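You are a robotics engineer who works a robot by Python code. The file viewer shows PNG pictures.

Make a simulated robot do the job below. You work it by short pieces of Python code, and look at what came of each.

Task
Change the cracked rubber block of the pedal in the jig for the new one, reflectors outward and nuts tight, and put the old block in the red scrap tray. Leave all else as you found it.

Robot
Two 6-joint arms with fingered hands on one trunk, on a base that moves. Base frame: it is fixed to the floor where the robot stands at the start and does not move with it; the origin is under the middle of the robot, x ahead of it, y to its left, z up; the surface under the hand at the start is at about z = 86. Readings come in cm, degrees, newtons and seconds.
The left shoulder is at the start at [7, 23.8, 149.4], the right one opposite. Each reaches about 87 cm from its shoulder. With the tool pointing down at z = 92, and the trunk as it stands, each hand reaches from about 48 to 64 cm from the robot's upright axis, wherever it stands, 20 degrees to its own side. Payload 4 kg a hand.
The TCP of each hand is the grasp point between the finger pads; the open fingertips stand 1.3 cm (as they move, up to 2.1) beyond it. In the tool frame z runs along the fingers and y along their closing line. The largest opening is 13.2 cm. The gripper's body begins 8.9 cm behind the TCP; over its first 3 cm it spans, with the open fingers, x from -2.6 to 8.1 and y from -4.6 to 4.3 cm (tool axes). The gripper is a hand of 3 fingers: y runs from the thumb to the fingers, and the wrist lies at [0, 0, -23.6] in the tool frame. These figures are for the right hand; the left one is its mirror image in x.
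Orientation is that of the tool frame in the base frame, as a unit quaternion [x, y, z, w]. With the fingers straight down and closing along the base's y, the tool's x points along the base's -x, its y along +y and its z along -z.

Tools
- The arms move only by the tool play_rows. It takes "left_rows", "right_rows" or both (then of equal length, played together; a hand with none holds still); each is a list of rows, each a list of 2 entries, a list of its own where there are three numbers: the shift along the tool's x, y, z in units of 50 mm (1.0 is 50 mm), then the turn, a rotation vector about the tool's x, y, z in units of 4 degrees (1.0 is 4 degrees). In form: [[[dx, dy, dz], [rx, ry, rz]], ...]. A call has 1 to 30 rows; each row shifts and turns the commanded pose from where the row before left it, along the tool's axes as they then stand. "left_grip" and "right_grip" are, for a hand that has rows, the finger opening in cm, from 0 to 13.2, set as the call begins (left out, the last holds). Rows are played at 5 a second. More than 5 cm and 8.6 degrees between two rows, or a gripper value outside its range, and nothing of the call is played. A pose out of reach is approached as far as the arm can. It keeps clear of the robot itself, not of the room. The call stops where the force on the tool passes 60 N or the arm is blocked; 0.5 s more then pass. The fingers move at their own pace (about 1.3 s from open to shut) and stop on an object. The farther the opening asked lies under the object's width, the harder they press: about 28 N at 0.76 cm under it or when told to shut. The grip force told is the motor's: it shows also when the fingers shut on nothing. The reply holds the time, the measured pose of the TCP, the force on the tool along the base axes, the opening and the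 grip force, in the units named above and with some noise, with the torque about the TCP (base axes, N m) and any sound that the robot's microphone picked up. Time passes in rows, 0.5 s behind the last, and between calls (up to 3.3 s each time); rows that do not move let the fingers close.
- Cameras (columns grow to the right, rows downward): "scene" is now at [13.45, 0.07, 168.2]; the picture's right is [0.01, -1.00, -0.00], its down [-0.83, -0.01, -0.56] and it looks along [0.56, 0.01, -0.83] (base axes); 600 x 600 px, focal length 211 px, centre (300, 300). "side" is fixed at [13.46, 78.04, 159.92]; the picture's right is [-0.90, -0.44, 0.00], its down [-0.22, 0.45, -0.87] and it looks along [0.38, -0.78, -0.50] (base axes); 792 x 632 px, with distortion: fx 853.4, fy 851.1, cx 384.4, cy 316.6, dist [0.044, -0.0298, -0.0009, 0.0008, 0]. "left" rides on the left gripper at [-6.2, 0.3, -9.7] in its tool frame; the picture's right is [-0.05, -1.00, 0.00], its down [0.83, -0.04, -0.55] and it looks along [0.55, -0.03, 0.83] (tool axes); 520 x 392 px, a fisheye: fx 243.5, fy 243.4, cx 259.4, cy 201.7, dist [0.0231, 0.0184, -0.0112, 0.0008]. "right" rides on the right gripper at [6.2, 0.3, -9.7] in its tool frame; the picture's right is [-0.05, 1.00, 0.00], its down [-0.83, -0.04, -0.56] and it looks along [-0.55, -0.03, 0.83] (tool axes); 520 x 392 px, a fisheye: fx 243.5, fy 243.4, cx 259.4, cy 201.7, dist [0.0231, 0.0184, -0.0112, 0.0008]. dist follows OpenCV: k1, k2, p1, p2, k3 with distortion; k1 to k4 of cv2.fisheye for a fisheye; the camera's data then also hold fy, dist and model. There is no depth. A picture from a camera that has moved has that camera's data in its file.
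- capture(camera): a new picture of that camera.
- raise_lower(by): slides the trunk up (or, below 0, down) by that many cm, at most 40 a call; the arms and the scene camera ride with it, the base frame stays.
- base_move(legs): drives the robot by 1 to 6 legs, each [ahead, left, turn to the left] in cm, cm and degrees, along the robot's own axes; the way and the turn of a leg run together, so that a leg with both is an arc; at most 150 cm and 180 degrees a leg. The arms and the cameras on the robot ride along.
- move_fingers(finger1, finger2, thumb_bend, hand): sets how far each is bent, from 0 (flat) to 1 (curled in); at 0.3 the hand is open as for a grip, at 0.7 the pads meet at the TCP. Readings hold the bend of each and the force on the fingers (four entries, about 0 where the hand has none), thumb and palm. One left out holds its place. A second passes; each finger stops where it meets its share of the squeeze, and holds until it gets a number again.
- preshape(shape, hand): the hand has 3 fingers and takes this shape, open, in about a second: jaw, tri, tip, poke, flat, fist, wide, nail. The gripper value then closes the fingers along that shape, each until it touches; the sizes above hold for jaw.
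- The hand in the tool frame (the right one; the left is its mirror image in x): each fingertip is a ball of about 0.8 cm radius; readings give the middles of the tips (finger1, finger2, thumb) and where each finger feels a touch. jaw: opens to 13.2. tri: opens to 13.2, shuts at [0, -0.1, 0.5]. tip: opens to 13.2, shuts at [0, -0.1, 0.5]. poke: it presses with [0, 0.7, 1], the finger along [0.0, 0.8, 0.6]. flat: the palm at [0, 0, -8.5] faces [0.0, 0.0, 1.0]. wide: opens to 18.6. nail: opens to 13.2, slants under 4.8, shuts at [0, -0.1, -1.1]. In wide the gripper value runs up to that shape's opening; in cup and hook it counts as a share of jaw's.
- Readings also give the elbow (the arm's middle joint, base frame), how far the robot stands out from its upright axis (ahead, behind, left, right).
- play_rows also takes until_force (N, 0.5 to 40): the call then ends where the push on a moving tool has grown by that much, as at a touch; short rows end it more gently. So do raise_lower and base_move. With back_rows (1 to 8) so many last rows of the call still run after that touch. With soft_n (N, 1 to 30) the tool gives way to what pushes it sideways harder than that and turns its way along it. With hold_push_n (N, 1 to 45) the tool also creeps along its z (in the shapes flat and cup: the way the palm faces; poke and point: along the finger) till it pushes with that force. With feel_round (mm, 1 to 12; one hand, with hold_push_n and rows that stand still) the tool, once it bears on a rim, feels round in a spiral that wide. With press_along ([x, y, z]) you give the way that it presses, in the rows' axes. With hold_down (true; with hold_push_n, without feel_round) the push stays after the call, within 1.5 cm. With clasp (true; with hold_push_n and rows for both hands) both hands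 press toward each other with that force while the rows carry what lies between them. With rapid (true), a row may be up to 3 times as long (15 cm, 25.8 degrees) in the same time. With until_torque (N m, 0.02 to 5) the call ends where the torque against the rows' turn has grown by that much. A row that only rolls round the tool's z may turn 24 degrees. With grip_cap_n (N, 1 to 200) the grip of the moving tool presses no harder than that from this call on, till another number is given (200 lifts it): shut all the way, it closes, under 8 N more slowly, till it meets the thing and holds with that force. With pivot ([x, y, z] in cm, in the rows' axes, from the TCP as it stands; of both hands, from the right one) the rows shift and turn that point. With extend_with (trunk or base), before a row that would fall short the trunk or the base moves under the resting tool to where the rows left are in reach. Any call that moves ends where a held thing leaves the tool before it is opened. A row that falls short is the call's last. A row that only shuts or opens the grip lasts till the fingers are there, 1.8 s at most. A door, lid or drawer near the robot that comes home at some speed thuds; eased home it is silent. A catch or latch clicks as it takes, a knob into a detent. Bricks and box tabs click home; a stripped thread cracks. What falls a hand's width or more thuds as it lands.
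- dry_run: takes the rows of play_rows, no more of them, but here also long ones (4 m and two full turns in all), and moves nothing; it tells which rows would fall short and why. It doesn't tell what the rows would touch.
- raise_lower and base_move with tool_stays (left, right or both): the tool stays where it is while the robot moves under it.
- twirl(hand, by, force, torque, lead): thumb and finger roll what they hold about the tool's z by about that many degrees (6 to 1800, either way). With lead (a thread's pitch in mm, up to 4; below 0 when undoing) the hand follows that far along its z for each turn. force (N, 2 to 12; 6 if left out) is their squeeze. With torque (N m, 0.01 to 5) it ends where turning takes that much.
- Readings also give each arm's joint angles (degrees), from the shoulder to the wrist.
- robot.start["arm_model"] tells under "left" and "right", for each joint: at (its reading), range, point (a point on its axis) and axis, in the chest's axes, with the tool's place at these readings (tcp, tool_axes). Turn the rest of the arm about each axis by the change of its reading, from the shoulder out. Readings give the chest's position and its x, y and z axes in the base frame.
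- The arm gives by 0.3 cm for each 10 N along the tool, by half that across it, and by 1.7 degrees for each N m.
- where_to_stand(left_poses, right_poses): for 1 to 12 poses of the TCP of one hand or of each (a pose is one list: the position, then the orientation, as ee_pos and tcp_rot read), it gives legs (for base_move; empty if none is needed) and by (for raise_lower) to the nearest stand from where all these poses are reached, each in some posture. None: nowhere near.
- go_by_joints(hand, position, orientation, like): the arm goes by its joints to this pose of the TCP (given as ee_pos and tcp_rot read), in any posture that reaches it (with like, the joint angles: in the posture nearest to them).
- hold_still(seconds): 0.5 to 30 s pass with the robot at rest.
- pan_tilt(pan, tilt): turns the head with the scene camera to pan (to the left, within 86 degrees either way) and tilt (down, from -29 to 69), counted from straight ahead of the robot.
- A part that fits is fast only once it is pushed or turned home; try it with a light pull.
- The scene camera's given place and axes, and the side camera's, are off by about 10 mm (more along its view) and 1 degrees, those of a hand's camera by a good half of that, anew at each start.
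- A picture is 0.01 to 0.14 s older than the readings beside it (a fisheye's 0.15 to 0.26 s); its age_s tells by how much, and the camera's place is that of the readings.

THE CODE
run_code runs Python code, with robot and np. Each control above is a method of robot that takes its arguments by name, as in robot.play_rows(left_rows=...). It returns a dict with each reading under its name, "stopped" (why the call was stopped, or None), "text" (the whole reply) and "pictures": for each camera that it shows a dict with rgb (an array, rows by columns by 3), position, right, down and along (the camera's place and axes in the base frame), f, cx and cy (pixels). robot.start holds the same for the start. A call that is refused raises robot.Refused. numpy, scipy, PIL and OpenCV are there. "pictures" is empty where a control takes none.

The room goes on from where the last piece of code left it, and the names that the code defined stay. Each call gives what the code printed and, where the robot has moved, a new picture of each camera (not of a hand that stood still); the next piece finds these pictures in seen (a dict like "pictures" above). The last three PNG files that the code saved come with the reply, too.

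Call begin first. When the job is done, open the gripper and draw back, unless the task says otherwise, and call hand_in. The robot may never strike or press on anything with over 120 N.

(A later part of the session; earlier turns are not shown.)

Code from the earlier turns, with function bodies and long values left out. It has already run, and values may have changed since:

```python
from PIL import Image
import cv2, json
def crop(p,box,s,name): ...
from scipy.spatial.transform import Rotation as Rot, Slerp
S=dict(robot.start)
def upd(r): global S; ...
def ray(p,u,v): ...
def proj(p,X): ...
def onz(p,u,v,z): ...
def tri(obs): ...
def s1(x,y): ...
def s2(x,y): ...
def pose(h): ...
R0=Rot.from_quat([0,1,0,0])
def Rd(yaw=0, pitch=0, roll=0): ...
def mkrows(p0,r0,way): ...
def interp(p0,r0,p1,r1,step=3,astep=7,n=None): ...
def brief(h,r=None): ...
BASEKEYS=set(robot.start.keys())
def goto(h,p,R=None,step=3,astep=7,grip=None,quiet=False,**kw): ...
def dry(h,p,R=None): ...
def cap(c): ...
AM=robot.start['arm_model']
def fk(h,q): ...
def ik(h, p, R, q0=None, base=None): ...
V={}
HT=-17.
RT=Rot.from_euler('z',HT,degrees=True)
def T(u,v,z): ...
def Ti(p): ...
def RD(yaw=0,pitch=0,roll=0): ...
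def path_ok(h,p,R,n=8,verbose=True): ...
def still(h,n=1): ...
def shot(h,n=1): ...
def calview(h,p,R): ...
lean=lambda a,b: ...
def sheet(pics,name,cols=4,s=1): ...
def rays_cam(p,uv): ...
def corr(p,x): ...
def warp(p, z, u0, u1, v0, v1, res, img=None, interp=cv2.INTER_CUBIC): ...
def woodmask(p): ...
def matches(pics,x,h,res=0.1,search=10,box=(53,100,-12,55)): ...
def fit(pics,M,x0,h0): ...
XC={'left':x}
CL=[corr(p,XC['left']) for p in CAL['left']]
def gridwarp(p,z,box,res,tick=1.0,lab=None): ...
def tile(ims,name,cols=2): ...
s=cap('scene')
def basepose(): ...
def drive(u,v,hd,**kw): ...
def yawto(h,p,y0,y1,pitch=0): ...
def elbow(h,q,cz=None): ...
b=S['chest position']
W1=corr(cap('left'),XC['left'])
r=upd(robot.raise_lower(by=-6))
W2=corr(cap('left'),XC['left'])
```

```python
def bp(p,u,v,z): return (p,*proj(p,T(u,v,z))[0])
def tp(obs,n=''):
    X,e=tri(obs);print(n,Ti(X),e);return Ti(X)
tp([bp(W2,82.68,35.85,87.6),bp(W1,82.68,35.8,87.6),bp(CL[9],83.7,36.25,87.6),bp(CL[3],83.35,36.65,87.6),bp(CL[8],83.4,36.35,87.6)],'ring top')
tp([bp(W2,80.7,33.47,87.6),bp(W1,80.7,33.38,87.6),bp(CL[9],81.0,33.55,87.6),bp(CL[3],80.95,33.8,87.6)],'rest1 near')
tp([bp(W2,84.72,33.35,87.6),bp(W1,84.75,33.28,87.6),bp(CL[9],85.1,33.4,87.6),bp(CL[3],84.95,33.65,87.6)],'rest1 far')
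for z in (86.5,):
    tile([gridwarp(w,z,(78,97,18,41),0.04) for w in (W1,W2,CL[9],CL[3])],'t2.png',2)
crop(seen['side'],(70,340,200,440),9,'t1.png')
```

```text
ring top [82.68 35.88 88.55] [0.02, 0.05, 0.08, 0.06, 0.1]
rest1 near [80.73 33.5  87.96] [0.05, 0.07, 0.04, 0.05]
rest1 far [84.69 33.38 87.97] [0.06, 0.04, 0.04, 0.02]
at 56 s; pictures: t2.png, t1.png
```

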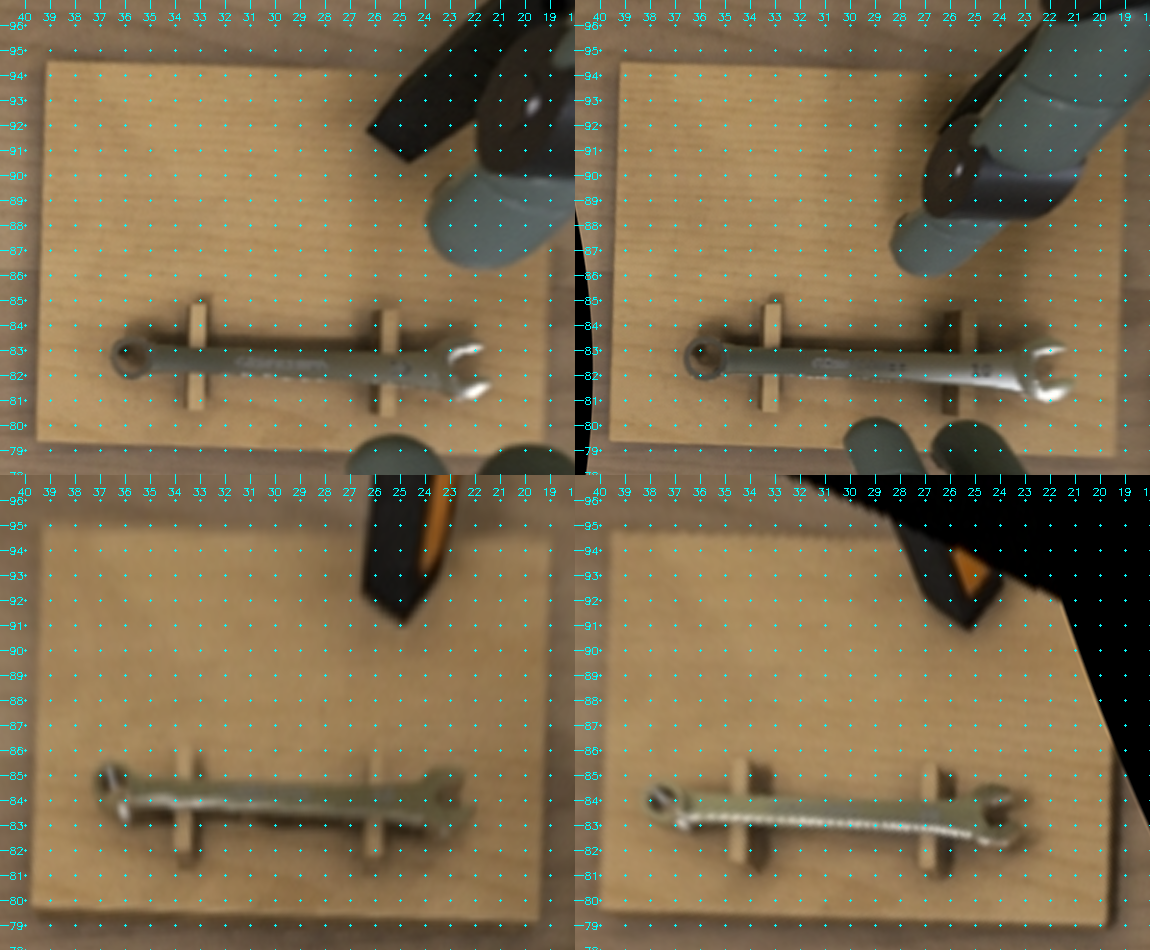

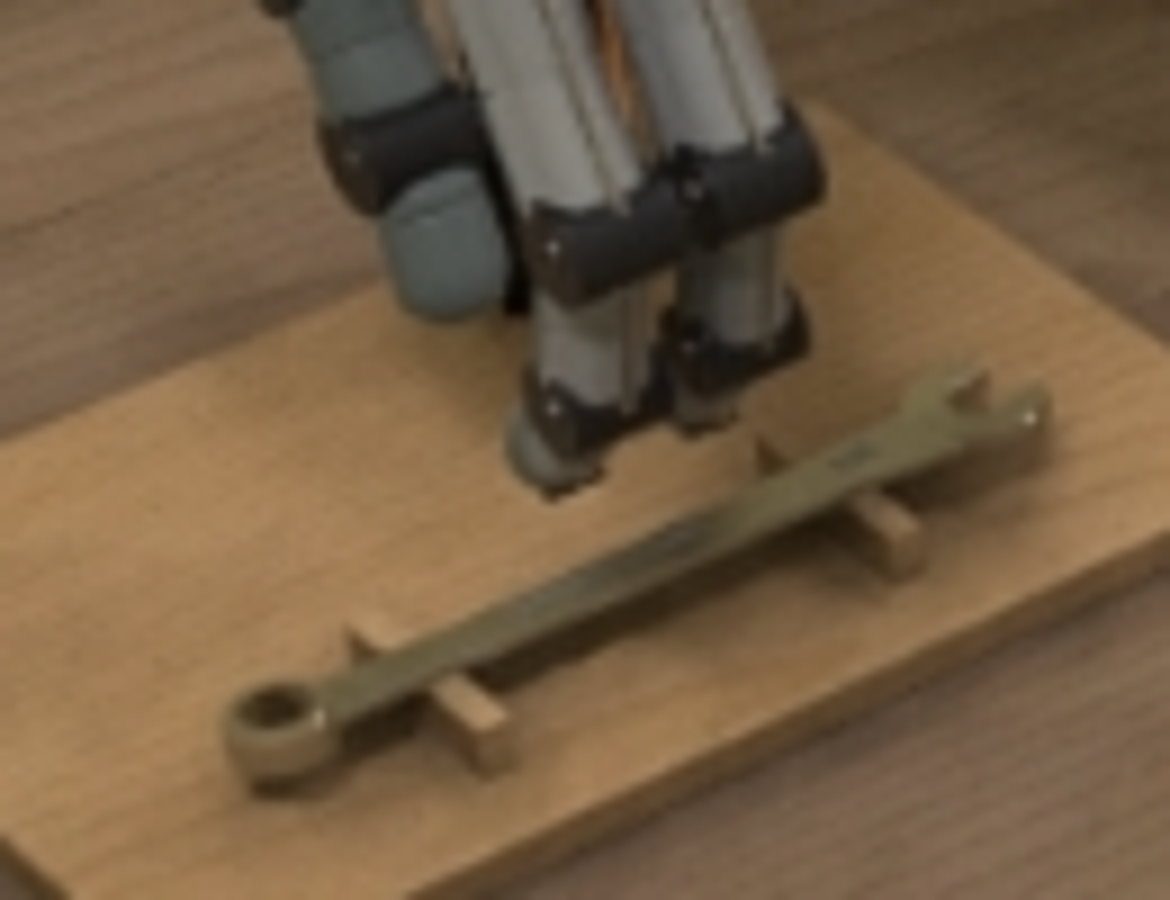

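```python
def err(h,p,R):
    p0,r0=pose(h);return np.linalg.norm(p0-p),np.degrees((r0.inv()*R).magnitude())
def fine(h,p,R,tol=0.03,atol=0.25,n=3,v=False):
    for i in range(n):
        e=err(h,p,R)
        if v:print('  err',np.round(e,3),Ti(pose(h)[0]-p))
        if e[0]<tol and e[1]<atol:break
        p0,r0=pose(h)
        r=upd(robot.play_rows(**{h+'_rows':mkrows(p0,r0,interp(p0,r0,p,R))+[[[0,0,0],[0,0,0]]]}))
        if r['stopped']:print(r['stopped']);break
    return err(h,p,R)
def tb(h,r=None):
    p,R=pose(h);e=(RT.inv()*R*R0.inv()).as_euler('ZYX',degrees=True)
    print(h,'t',S['time_s'],'uvz',Ti(p),'ypr',np.array([e[0],-e[1],e[2]]),'F',Ti(S[h+'_contact_force']),'T',Ti(S[h+'_wrist_torque']),'w',S[h+'_width'],'g',S[h+'_grip_force'],'ff',S[h+'_finger forces'])
    if r is not None:
        if r.get('stopped'):print('  STOPPED:',r['stopped'])
        for l in r['text'].split('\n'):
            k=l.split(':')[0]
            if (k not in BASEKEYS) and not l.startswith('at ') and 'joints allow' not in l:print('  >>',l)
brief=tb
def cc(h):
    return corr(cap(h),XC[h]) if h in XC else cap(h)
def mark(p,pts,box,s,name=None,rad=None):
    im=np.asarray(p['rgb']).astype(np.uint8)[box[1]:box[3],box[0]:box[2]]
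    im=cv2.resize(im,None,fx=s,fy=s,interpolation=cv2.INTER_CUBIC)
    for X in pts:
        uv=(proj(p,X)[0]-box[:2]+.5)*s-.5
        c=tuple(int(round(a)) for a in uv)
        cv2.drawMarker(im,c,(255,0,255),cv2.MARKER_CROSS,9,1)
        if rad:cv2.circle(im,c,int(s*p['f']*rad/np.linalg.norm(X-p['position'])),(255,0,255),1)
    if name:Image.fromarray(im).save(name)
    return im
def tips(h):
    p,R=pose(h);return p+R.apply(np.array(S[h+'_fingertips']))
pw=T(82.45,29.0,90.5);Rw=RD(87.9)
goto('left',pw,Rw,grip=2.6)
print(fine('left',pw,Rw,v=True));tb('left')
upd(robot.hold_still(seconds=.5))
w=cc('left');mark(w,tips('left'),(150,20,370,260),4,'t1.png',0.8)
tile([gridwarp(w,88.3,(80,86,21,39),0.015)],'t2.png',1)
print([Ti(t) for t in tips('left')])
```

```text
left t 56.7 uvz [82.44 28.96 90.35] ypr [87.88  0.16  0.03] F [-0.54 -0.27  0.8 ] T [0.   0.   0.02] w 2.62 g 0.0 ff [0.0, 0.1, 0.0, 0.1, 0.1, 0.0]
  err [0.16 0.16] [-0.01 -0.04 -0.15]
  err [0.08 0.21] [-0.07  0.03 -0.01]
  err [0.14 0.51] [ 0.03 -0.1   0.09]
(np.float64(0.20197833751866182), np.float64(0.43728522182778246))
left t 58.6 uvz [82.5 29.2 90.5] ypr [87.46 -0.    0.  ] F [-0.06  0.19 -0.3 ] T [ 0.02 -0.03  0.  ] w 2.62 g 0.1 ff [0.0, 0.0, 0.0, 0.0, 0.1, 0.1]
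[array([80.39, 30.47, 90.  ]), array([80.43, 28.08, 89.95]), array([84.68, 29.09, 90.08])]
at 59 s; pictures: scene, left, side, t1.png, t2.png
```

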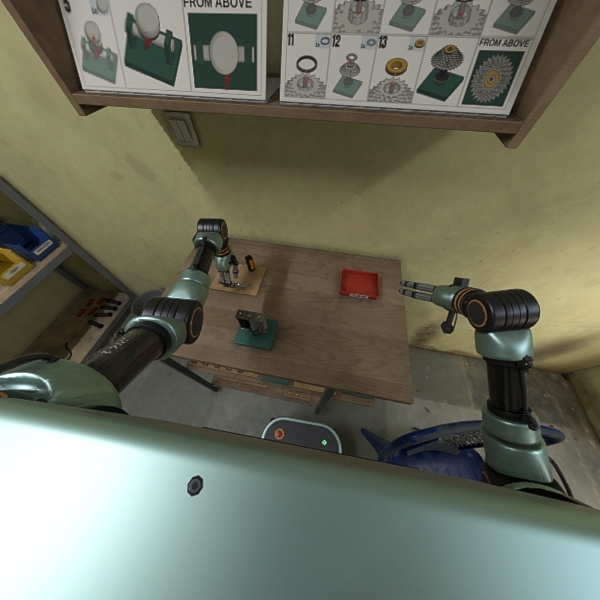

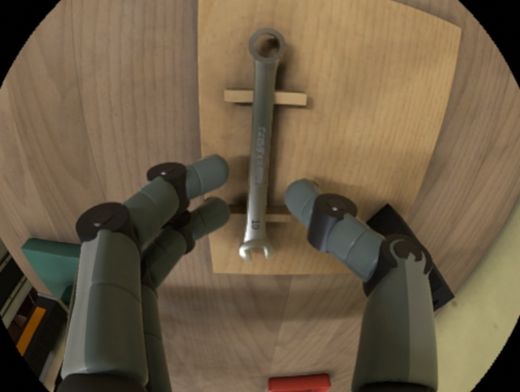

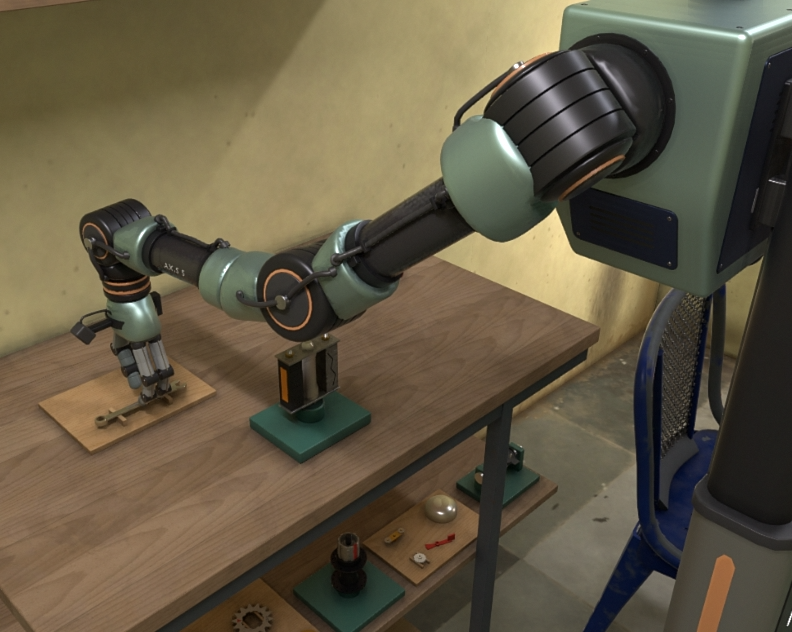

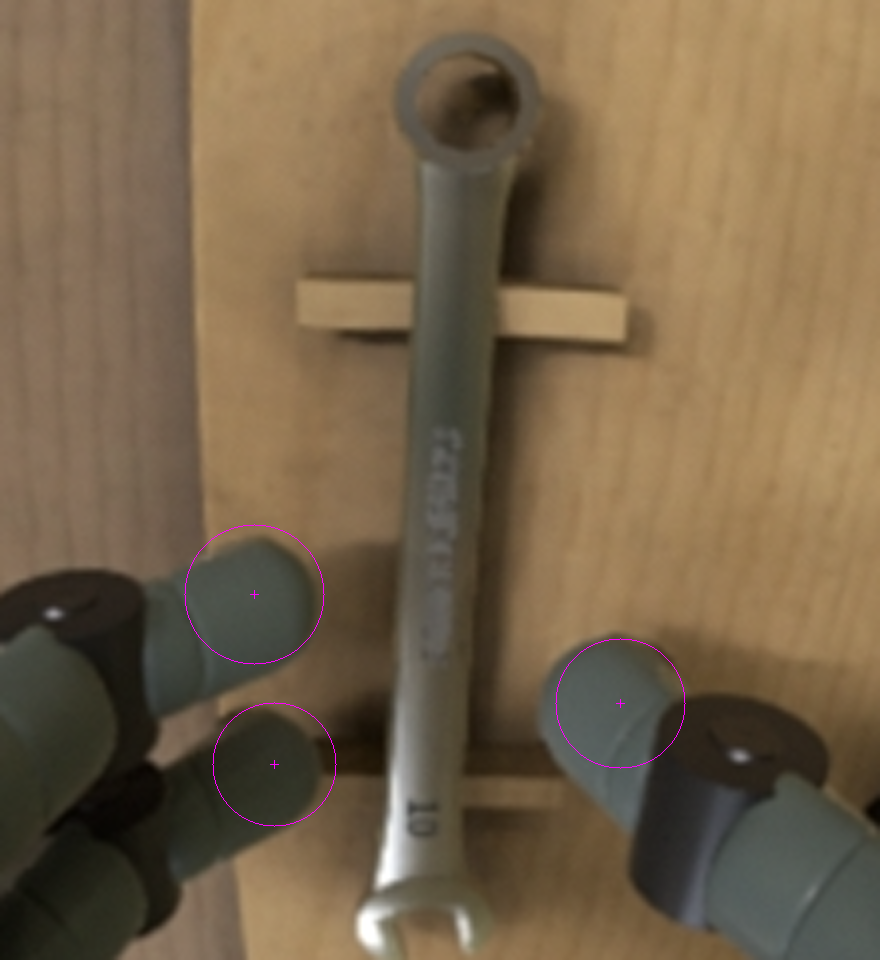

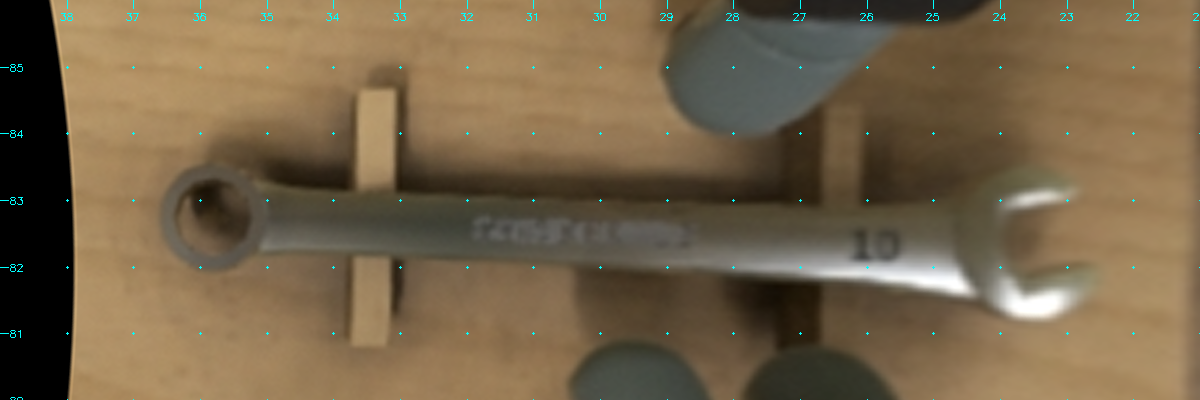

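```python
Z=[[0,0,0],[0,0,0]]
def rel(h,d=(0,0,0),w=(0,0,0),n=1,extra=0,**kw):
    # d in table axes (cm), w in table axes (deg)
    p0,r0=pose(h)
    r1=Rot.from_rotvec(np.radians(RT.apply(w)))*r0
    rows=mkrows(p0,r0,interp(p0,r0,p0+RT.apply(d),r1,n=n))+[Z]*extra
    return upd(robot.play_rows(**{h+'_rows':rows},**kw))
def short(h):
    p,R=pose(h);e=(RT.inv()*R*R0.inv()).as_euler('ZYX',degrees=True)
    return np.r_[Ti(p),e[0],-e[1],e[2]]
a=short('left');print(a)
for d in [(0,0,0)]*3+[(0,-.1,0)]*3+[(0,.1,0)]*3+[(0,0,.1)]*3+[(0,0,0)]*2+[(0,0,-.02)]*3:
    rel('left',d);b=short('left');print(d,b-a,b);a=b
```

```text
[82.49 29.2  90.49 87.37 -0.03  0.16]
(0, 0, 0) [ 0.   -0.01  0.    0.    0.    0.  ] [82.49 29.19 90.49 87.37 -0.03  0.16]
(0, 0, 0) [-0.    0.01  0.    0.09  0.   -0.  ] [82.49 29.2  90.49 87.46 -0.03  0.16]
(0, 0, 0) [ 0.    0.    0.01 -0.    0.03 -0.16] [82.49 29.2  90.5  87.46 -0.    0.  ]
(0, -0.1, 0) [-0.03 -0.15  0.01  0.   -0.03  0.16] [82.46 29.05 90.51 87.46 -0.03  0.16]
(0, -0.1, 0) [0.01 0.   0.01 0.   0.   0.  ] [82.47 29.05 90.52 87.46 -0.03  0.16]
(0, -0.1, 0) [ 0.06 -0.3   0.04 -0.09  0.03 -0.16] [82.53 28.76 90.56 87.37 -0.    0.  ]
(0, 0.1, 0) [ 0.01  0.06 -0.08  0.09 -0.03  0.16] [82.54 28.81 90.48 87.46 -0.03  0.16]
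(0, 0.1, 0) [-0.19  0.08  0.14  0.    0.    0.  ] [82.35 28.89 90.62 87.46 -0.03  0.16]
(0, 0.1, 0) [ 0.15  0.23 -0.08  0.    0.    0.  ] [82.5  29.12 90.54 87.46 -0.03  0.16]
(0, 0, 0.1) [-0.07 -0.03  0.09 -0.    0.03 -0.16] [82.43 29.09 90.63 87.46 -0.    0.  ]
(0, 0, 0.1) [ 0.1  -0.01  0.1   0.    0.    0.  ] [82.52 29.08 90.73 87.46 -0.    0.  ]
(0, 0, 0.1) [-0.04  0.02  0.13  0.    0.    0.  ] [82.49 29.1  90.86 87.46 -0.    0.  ]
(0, 0, 0) [-0.01 -0.02 -0.05  0.    0.    0.  ] [82.47 29.07 90.81 87.46 -0.    0.  ]
(0, 0, 0) [-0.01 -0.08 -0.03 -0.09  0.    0.  ] [82.47 29.   90.78 87.37 -0.    0.  ]
(0, 0, -0.02) [-0.01 -0.    0.    0.   -0.03  0.16] [82.46 28.99 90.78 87.37 -0.03  0.16]
(0, 0, -0.02) [ 0.01  0.    0.   -0.    0.03 -0.16] [82.47 29.   90.78 87.37 -0.    0.  ]
(0, 0, -0.02) [0.   0.   0.   0.09 0.   0.  ] [82.47 29.   90.78 87.46 -0.    0.  ]
at 66 s; pictures: scene, side
```

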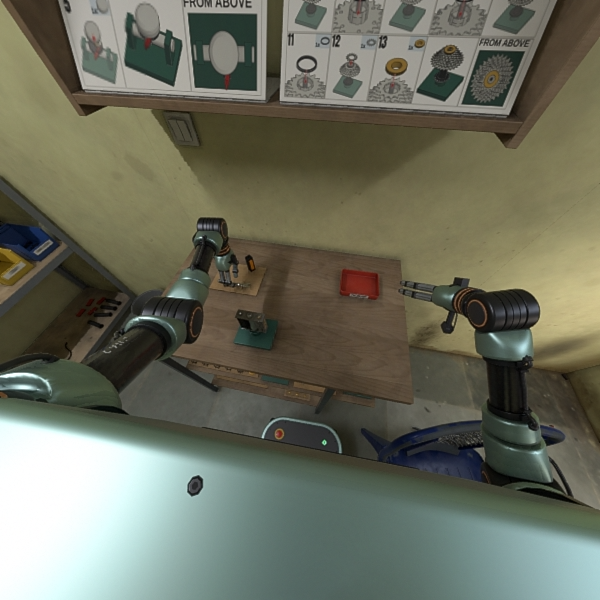

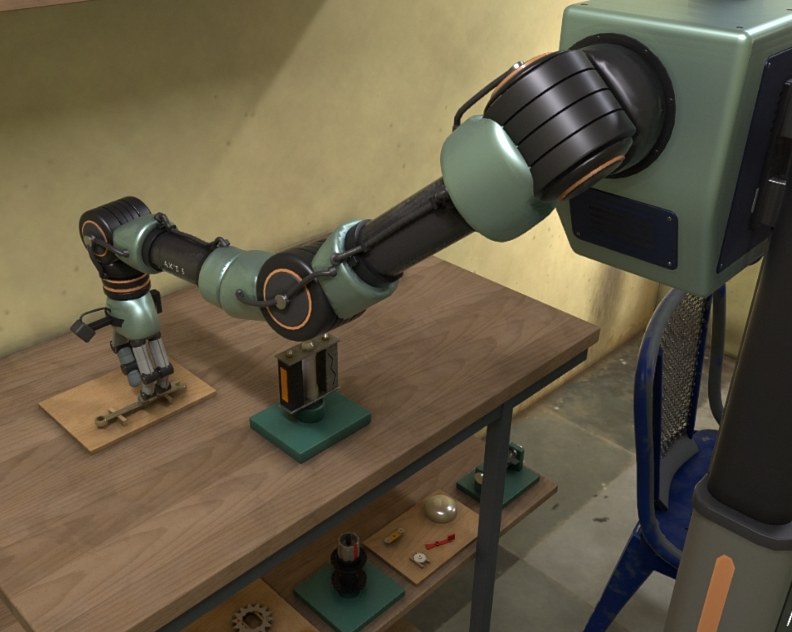

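```python
def fine(h,p,R,tol=0.06,atol=0.6,n=8,v=False,gain=0.6,**kw):
    for i in range(n):
        e=err(h,p,R)
        if v:print('  err',np.round(e,3),Ti(pose(h)[0]-p))
        if e[0]<tol and e[1]<atol:break
        p0,r0=pose(h);g=1 if e[0]>0.4 else gain
        r1=r0*Rot.from_rotvec((r0.inv()*R).as_rotvec()*(0.8 if e[1]>atol*0.7 else 0))
        r=upd(robot.play_rows(**{h+'_rows':mkrows(p0,r0,interp(p0,r0,p0+(p-p0)*g,r1))},**kw))
        if r['stopped']:print(r['stopped']);break
    return np.round(err(h,p,R),2)
pw=T(82.47,29.0,88.6);Rw=RD(87.8)
r=goto('left',pw,Rw,step=0.7,until_force=4)
print(fine('left',pw,Rw,tol=0.08));tb('left')
w=cc('left');mark(w,tips('left'),(150,0,370,260),3,'t1.png',0.8)
r=still('left',1)
r=upd(robot.play_rows(left_rows=[Z]*5,left_grip=0,grip_cap_n=10));tb('left',r)
r=upd(robot.play_rows(left_rows=[Z]*5,left_grip=0,grip_cap_n=200));tb('left',r)
print(S['left_fingertips'],[Ti(t) for t in tips('left')])
PW=pose('left')
```

```text
left t 67.5 uvz [82.41 29.05 88.57] ypr [88.04  0.01  0.41] F [ 0.95 -0.02 -0.1 ] T [ 0.   -0.01  0.01] w 2.62 g 0.1 ff [0.0, 0.0, 0.0, 0.1, 0.0, 0.0]
[0.04 0.33]
left t 68.0 uvz [82.47 29.03 88.62] ypr [88.04  0.19 -0.13] F [-0.88  0.15 -1.5 ] T [ 0.02 -0.    0.01] w 2.62 g 0.1 ff [0.0, 0.0, 0.0, 0.0, 0.1, 0.1]
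left t 70.1 uvz [82.47 29.02 88.59] ypr [88.04  0.19 -0.13] F [0.01 0.32 0.2 ] T [-0.02  0.02  0.01] w 0.81 g 10.2 ff [4.6, 4.4, 0.0, 0.0, 8.9, 0.0]
  >> left_mean force: [0.09, 0.05, 0.02]
  >> left_touch: [[-1.2, 0.63, 0.45], [1.19, 0.59, 0.51], [-0.03, -0.5, 0.34]]
  >> right_mean force: [0.22, -0.01, 0.12]
left t 71.2 uvz [82.47 29.02 88.59] ypr [88.04  0.19 -0.13] F [-1.15 -0.35  1.5 ] T [-0.03  0.   -0.03] w 0.8 g 27.9 ff [13.6, 13.4, 0.0, 0.1, 27.0, 0.1]
  >> left_mean force: [-0.01, -0.19, 0.01]
  >> left_touch: [[-1.22, 0.62, 0.34], [1.25, 0.59, 0.43], [0.03, -0.53, 0.31]]
  >> right_mean force: [0.03, -0.35, 0.11]
[[-1.21, 1.14, 0.45], [1.17, 1.15, 0.52], [-0.01, -1.08, 0.32]] [array([81.37, 30.27, 88.14]), array([81.28, 27.89, 88.06]), array([83.55, 28.99, 88.27])]
at 71 s; pictures: scene, left, side, t1.png
```

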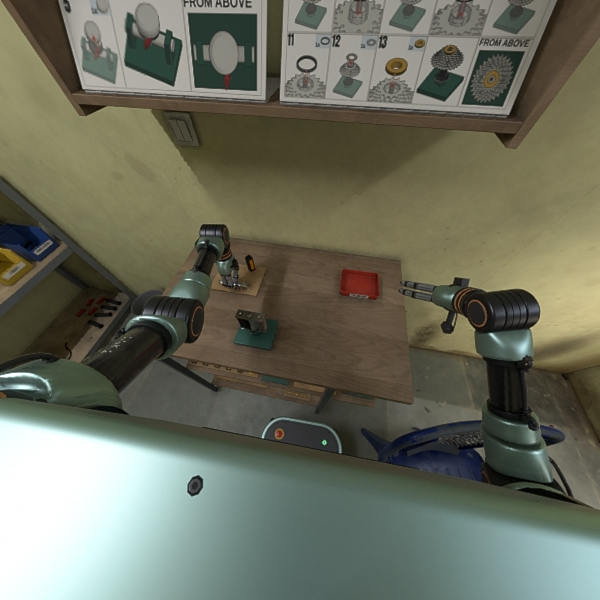

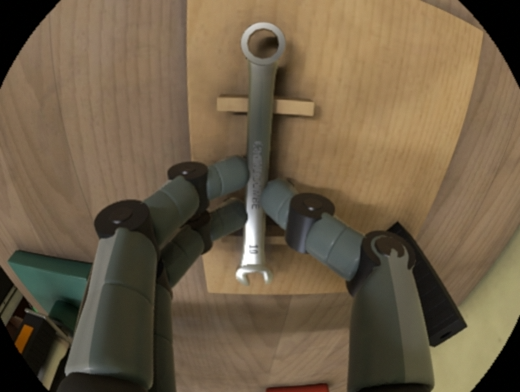

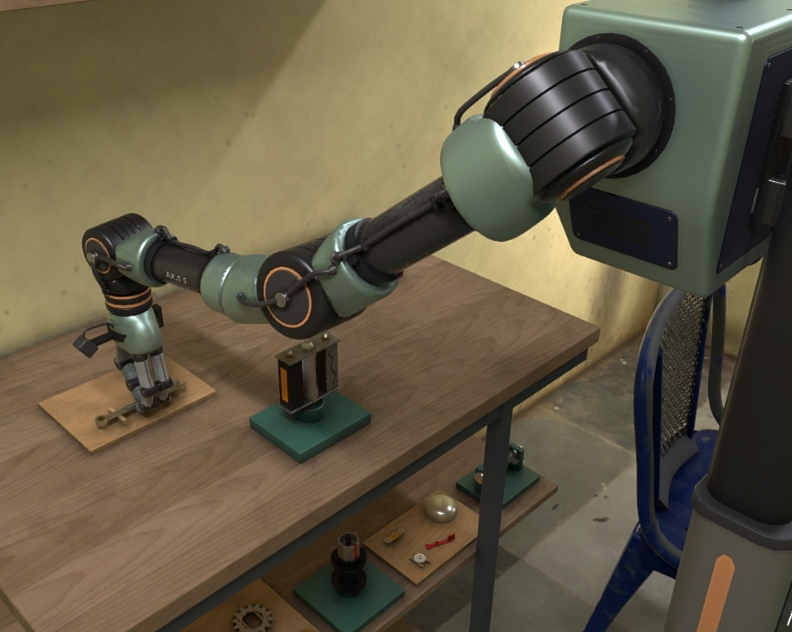

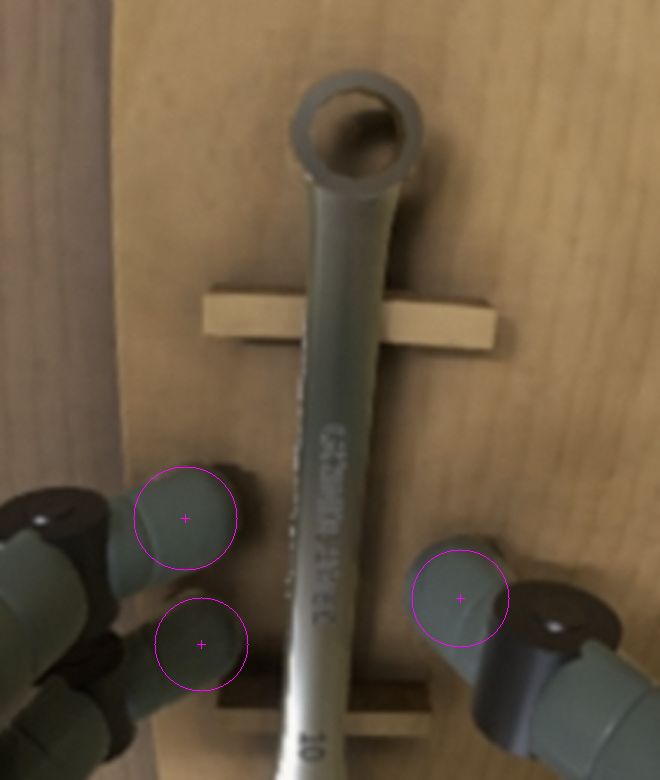

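```python
r=rel('left',(0,0,2),n=3);tb('left',r)
r=goto('left',T(81,30,95),Rw)
r=upd(robot.raise_lower(by=12));tb('left',r)
upd(robot.hold_still(seconds=.5))
w=cc('left');mark(w,[],(200,0,330,130),7,'t1.png')
s=cap('side');uv=proj(s,pose('left')[0])[0].astype(int);print(uv)
crop(s,(uv[0]-90,uv[1]-50,uv[0]+70,uv[1]+70),7,'t2.png')
```

```text
left t 72.7 uvz [82.61 29.22 90.67] ypr [88.04  0.19 -0.13] F [0.2  0.37 1.  ] T [-0.03 -0.01  0.05] w 0.0 g 28.3 ff [0.0, 0.0, 0.1, 0.0, 0.0, 0.0]
  STOPPED: stopped in row 3 (left hand): the held thing left the tool; the commanded pose is now the measured one
  >> stopped in row 3 (left hand): the held thing left the tool; the commanded pose is now the measured one
left t 73.7 uvz [80.76 29.82 95.04] ypr [88.04  0.19 -0.13] F [0.32 0.31 0.3 ] T [-0.    0.01 -0.04] w 0.0 g 27.9 ff [0.0, 0.0, 0.0, 0.0, 0.0, 0.0]
left t 75.7 uvz [ 80.78  29.65 106.9 ] ypr [88.04  0.25 -0.04] F [0.01 0.32 0.2 ] T [-0.04 -0.02 -0.01] w 0.0 g 27.8 ff [0.0, 0.0, 0.0, 0.1, 0.0, 0.0]
[127 291]
at 76 s; pictures: scene, right, left, side, t1.png, t2.png
```

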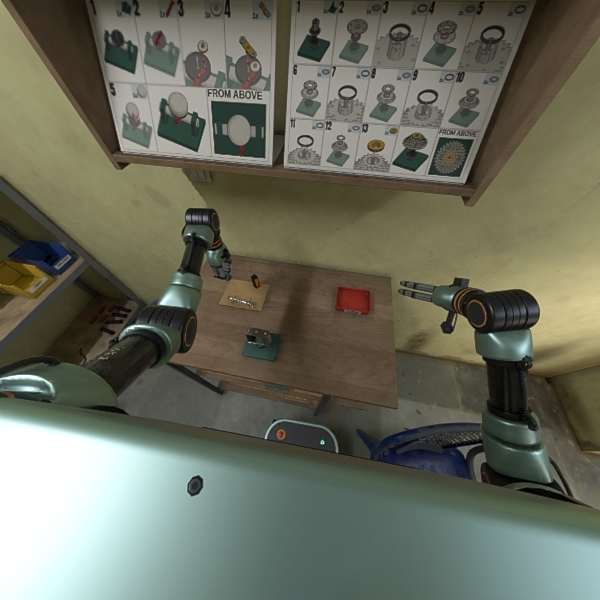

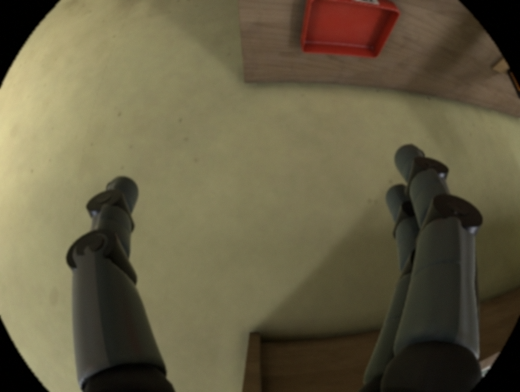

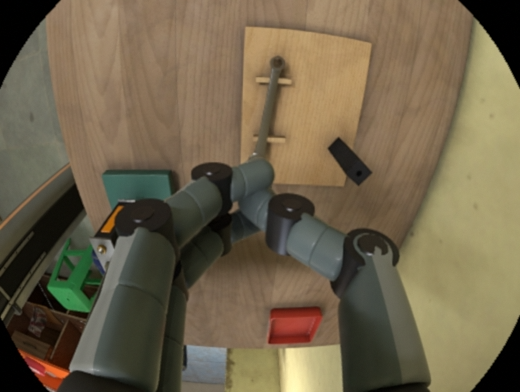

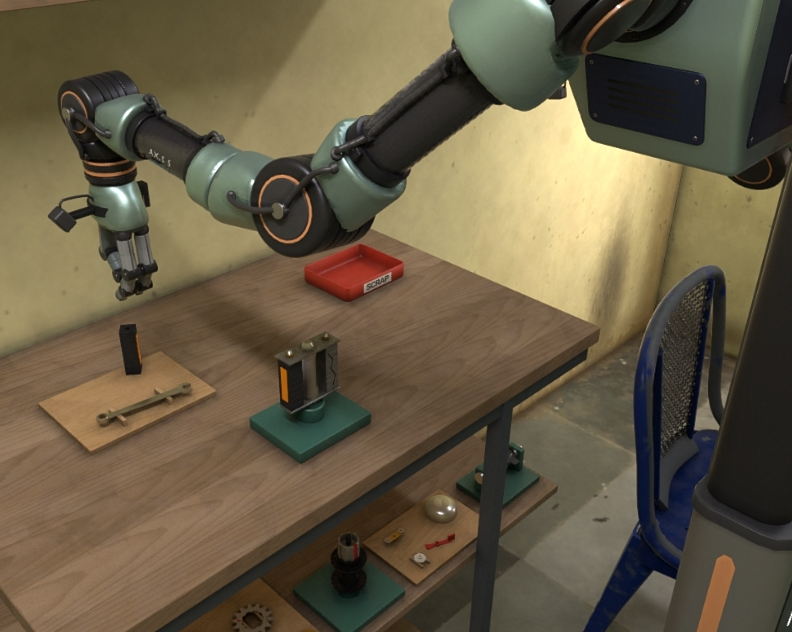

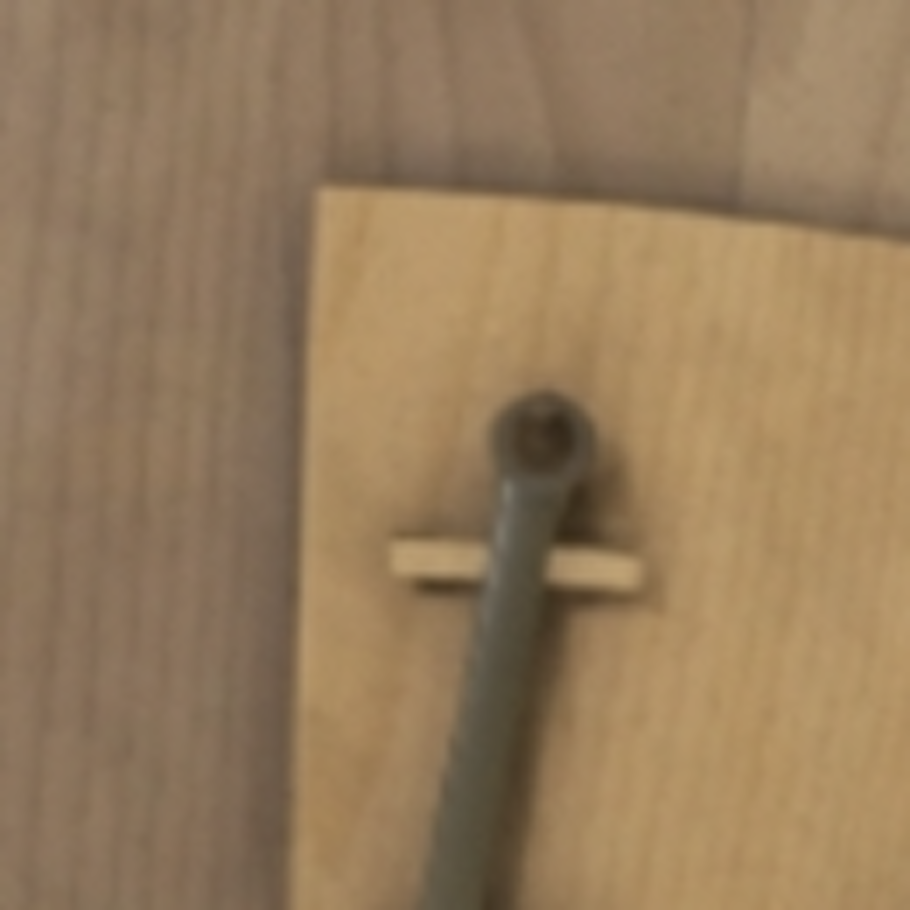

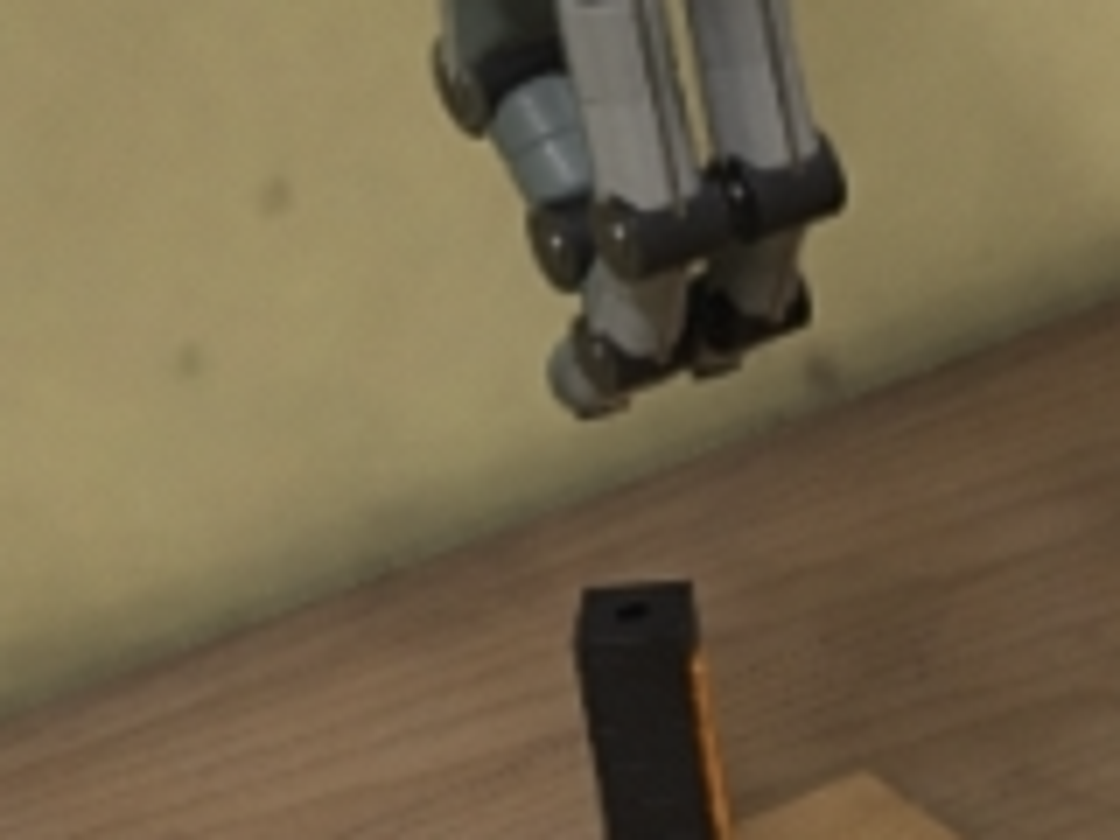

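```python
CAMT={'left':np.array([-6.2,.3,-9.7]),'right':np.array([6.2,.3,-9.7])}
def viewpose(h,X,az,el,d,roll=0,off=12):
    # camera looks at X along azimuth az (table axes), elevation el (down +); target sits 'off' deg from tool z toward the fingers
    a,e=np.radians([az,el]);dirv=RT.apply([np.cos(e)*np.cos(a),np.cos(e)*np.sin(a),-np.sin(e)])
    up=np.array([0,0,1.]);up=up-dirv*(up@dirv);up/=np.linalg.norm(up)
    up=Rot.from_rotvec(dirv*np.radians(roll)).apply(up)
    o=np.radians(off);z=dirv*np.cos(o)+up*np.sin(o);xs=up*np.cos(o)-dirv*np.sin(o)
    x=xs if h=='right' else -xs
    R=Rot.from_matrix(np.stack([x,np.cross(z,x),z],1))
    return X-dirv*d-R.apply(CAMT[h]),R
def best_ik(h,p,R,base=None,tries=6):
    out=[];rg=np.array(AM[h]['range'])
    for q0 in [S[h+'_joint angles']]+[[30,15,0,70,a,b,c] for a,b,c in [(0,-80,-90),(0,-80,90),(80,-60,0),(-80,-60,0),(90,60,90),(-90,60,-90)]][:tries]:
        q,e=ik(h,p,R,q0,base)
        if e<0.2 and not any(abs(q-o).max()<2 for o in out):out.append(q)
    return out
pl=T(74,8,106)
print(path_ok('left',pl,RD(60)))
for az in (50,60,70):
  for roll in (0,90,-90,180):
    p,R=viewpose('right',pl,az,5,16,roll,off=5)
    print(az,roll,Ti(p),best_ik('right',p,R))
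```

```text
ik [  24.57  -14.99    0.     83.34  -14.34 -108.15  151.85] 0.0
6.609310467755337e-10
50 0 [ 69.76   3.41 101.19] [array([ -3.38, -17.64,   0.  ,  63.23,  98.69, -48.65, -39.82]), array([ -3.39, -17.66,   0.  ,  63.29, -81.38,  48.62, 140.24])]
50 90 [ 66.22   7.02 106.8 ] []
50 -90 [ 74.36   0.13 106.21] [array([   0.78,  -13.96,    0.  ,   75.3 ,   80.05,  -51.41, -102.82]), array([   0.76,  -13.99,    0.  ,   75.34, -100.01,   51.39,   77.23])]
50 180 [ 70.82   3.74 111.82] []
60 0 [ 70.62   2.75 101.19] [array([  3.96, -13.19,   0.  ,  57.06,  95.24, -57.06, -34.04]), array([  3.94, -13.21,   0.  ,  57.13, -84.82,  57.04, 146.02])]
60 90 [ 66.51   5.69 106.8 ] []
60 -90 [ 75.72   0.31 106.21] [array([  10.22,  -10.17,    0.  ,   64.95,   82.16,  -60.36, -103.34]), array([ 10.2 , -10.19,   0.  ,  65.  , -97.9 ,  60.34,  76.71])]
60 180 [ 71.6    3.25 111.82] [array([  -3.93,  -22.01,    0.  ,   92.41, -122.47,   61.11,    3.64])]
70 0 [ 71.58   2.24 101.19] [array([ 13.81,  -9.77,   0.  ,  45.45,  93.86, -66.16, -33.2 ]), array([ 13.79,  -9.79,   0.  ,  45.53, -86.18,  66.13, 146.86])]
70 90 [ 67.02   4.42 106.8 ] [array([  -6.42,  -18.8 ,    0.  ,   82.45, -107.73,   62.15, -103.13]), array([ -6.41, -18.76,   0.  ,  82.41,  72.33, -62.16,  76.85])]
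70 -90 [ 77.03   0.73 106.21] [array([  21.89,   -7.85,    0.  ,   49.11,   84.06,  -69.15, -107.61]), array([ 21.87,  -7.88,   0.  ,  49.18, -95.98,  69.13,  72.44])]
70 180 [ 72.47   2.91 111.82] [array([   4.61,  -16.19,    0.  ,   84.72, -116.7 ,   68.83,    3.45])]
at 76 s; pictures: none, as the robot has not moved
```

```python
pl=T(78,12,110)
goto('left',T(80,25,108),RD(65),grip=3)
goto('left',pl,RD(65))
p,R=viewpose('right',pl,65,0,16,0,off=5)
back=p-R.apply([0,0,10])+np.array([0,0,3])
if path_ok('right',back,R,n=12)<0.5:
    goto('right',back,R,grip=6)
    if path_ok('right',p,R)<0.5:goto('right',p,R)
```

```text
left t 77.5 uvz [ 80.09  24.78 107.95] ypr [64.8  -0.24 -0.27] F [ 0.04 -0.82  0.6 ] T [-0.    0.01  0.01] w 3.01 g 0.0 ff [0.1, 0.1, 0.0, 0.0, 0.0, 0.0]
left t 79.1 uvz [ 77.96  12.11 109.86] ypr [64.8   0.2   0.16] F [-0.83 -0.36 -0.3 ] T [ 0.02  0.02 -0.05] w 3.02 g 0.1 ff [0.0, 0.0, 0.1, 0.0, 0.1, 0.1]
ik [  3.51  -7.41   0.    66.87  97.27 -65.63 -23.94] 0.0
right t 84.3 uvz [ 71.09  -2.17 106.93] ypr [  67.13  -84.85 -177.81] F [-0.39 -0.43  0.6 ] T [-0.   -0.02 -0.01] w 5.94 g 0.1 ff [0.1, 0.0, 0.0, 0.0, 0.1, 0.0]
ik [ 19.19 -14.87   0.    38.3  100.36 -60.8  -39.66] 0.0
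right t 85.8 uvz [ 72.38   0.24 106.16] ypr [  66.27  -85.07 -178.67] F [ 0.25 -0.13 -0.3 ] T [-0.01 -0.    0.  ] w 5.94 g 0.1 ff [0.0, 0.0, 0.1, 0.0, 0.0, 0.1]
  >> right hand out of reach, approached as far as the arm can: row 2 (row 2: the arm would meet the robot's body; short by 2.4 cm and 0.0 degrees)
at 86 s; pictures: scene, right, left, side
```

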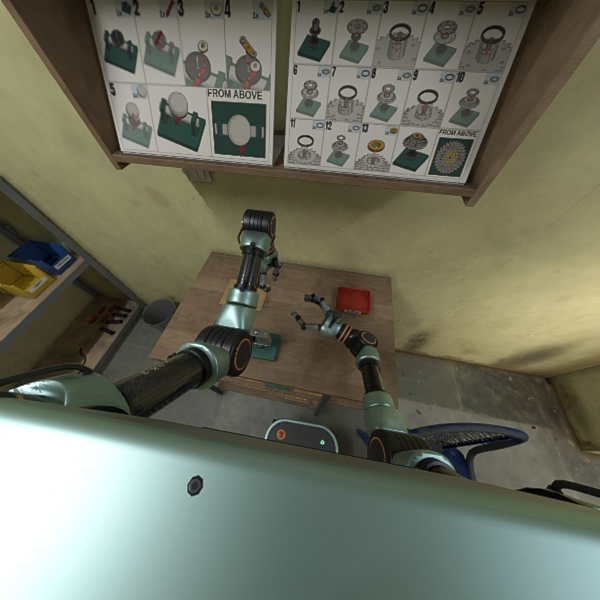

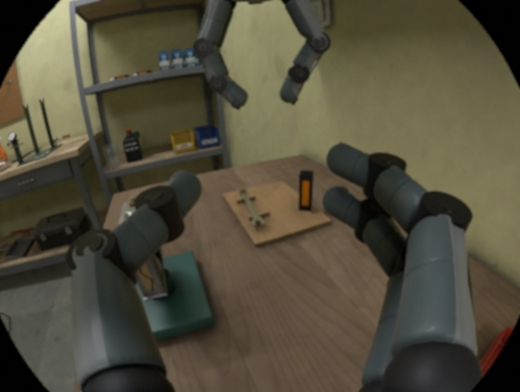

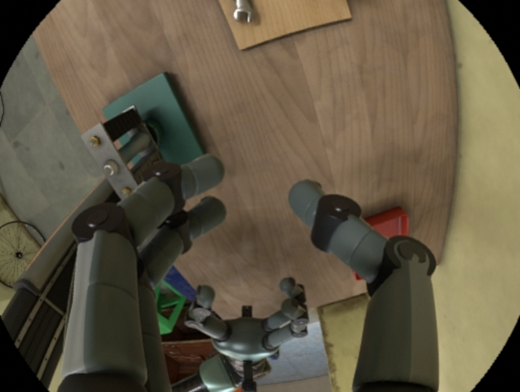

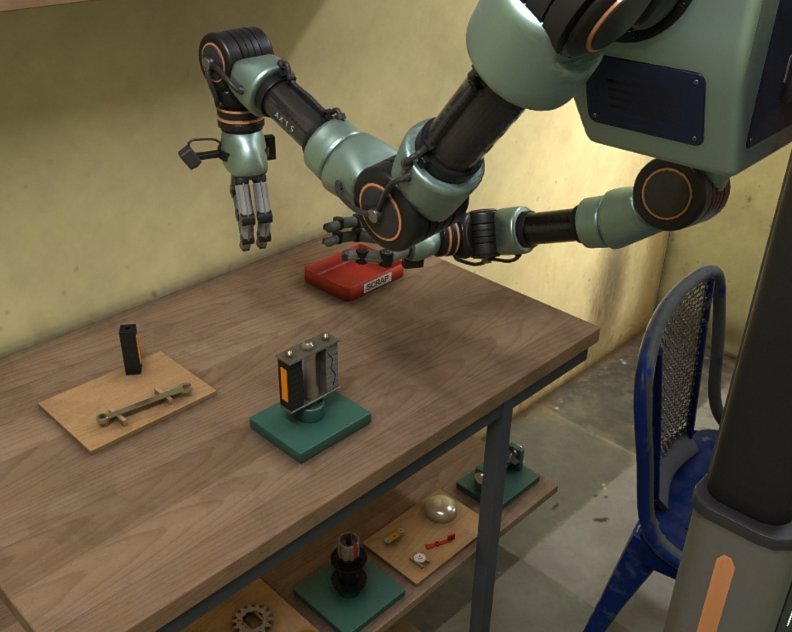

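```python
pl=T(75.6,7,111)
print(path_ok('left',pl,RD(65)))
goto('left',pl,RD(65))
def gripto(h,w,n=None,**kw):
    r=upd(robot.play_rows(**{h+'_rows':[Z]*(n or 5),h+'_grip':w},**kw));return r
PROF=[]
def prof(lab):
    upd(robot.hold_still(seconds=.5));c=cap('right')
    PROF.append((lab,c,tips('left'),S['left_fingertips'],pose('left')));print(lab,S['left_width'],S['left_fingertips'],S['left_bend'])
for sh in ('jaw','tri','tip','nail'):
    upd(robot.preshape(shape=sh,hand='left'))
    gripto('left',1.1,8);prof(sh+' 1.1')
    if sh in('jaw','nail'):gripto('left',2.5);prof(sh+' 2.5')
ims=[]
for lab,c,t,_,ps in PROF:
    uv=proj(c,ps[0])[0].astype(int)
    box=(uv[0]-70,max(uv[1]-70,0),uv[0]+70,max(uv[1]-70,0)+105)
    im=mark(c,list(t)+[ps[0]],box,4);cv2.putText(im,lab,(5,20),0,.7,(255,0,0),2);ims.append(im)
tile(ims,'t1.png',2)
```

```text
ik [  30.16  -16.63    0.     83.56  -15.74 -113.99  157.05] 0.0
5.198628381656716e-10
left t 86.7 uvz [ 76.24   8.83 110.52] ypr [64.8   0.2   0.16] F [ 0.97 -0.44 -0.2 ] T [-0.02  0.06  0.  ] w 3.02 g 0.0 ff [0.0, 0.0, 0.0, 0.1, 0.1, 0.0]
  >> left hand out of reach, approached as far as the arm can: row 2 (row 2: the arm would meet the robot's body; short by 2.1 cm and 0.0 degrees)
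jaw 1.1 1.04 [[-1.18, 1.35, 0.58], [1.22, 1.35, 0.57], [-0.05, -1.39, 0.42]] [0.67, 0.67, 0.67]
jaw 2.5 2.43 [[-1.16, 2.03, 0.49], [1.14, 1.97, 0.51], [0.0, -2.19, 0.36]] [0.63, 0.63, 0.63]
tri 1.1 1.07 [[-1.17, 1.32, 0.46], [1.15, 1.32, 0.45], [-0.03, -1.57, 0.37]] [0.67, 0.67, 0.67]
tip 1.1 1.21 [[-1.26, 1.38, 0.4], [1.22, 1.31, 0.53], [-0.03, -1.49, 0.42]] [0.67, 0.67, 0.66]
nail 1.1 1.14 [[-1.18, 1.33, -1.05], [1.19, 1.31, -1.09], [-0.01, -1.4, -1.11]] [0.72, 0.72, 0.57]
nail 2.5 2.37 [[-1.2, 1.94, -1.13], [1.13, 2.05, -1.08], [0.07, -2.14, -1.23]] [0.68, 0.68, 0.51]
at 112 s; pictures: scene, left, side, t1.png
```

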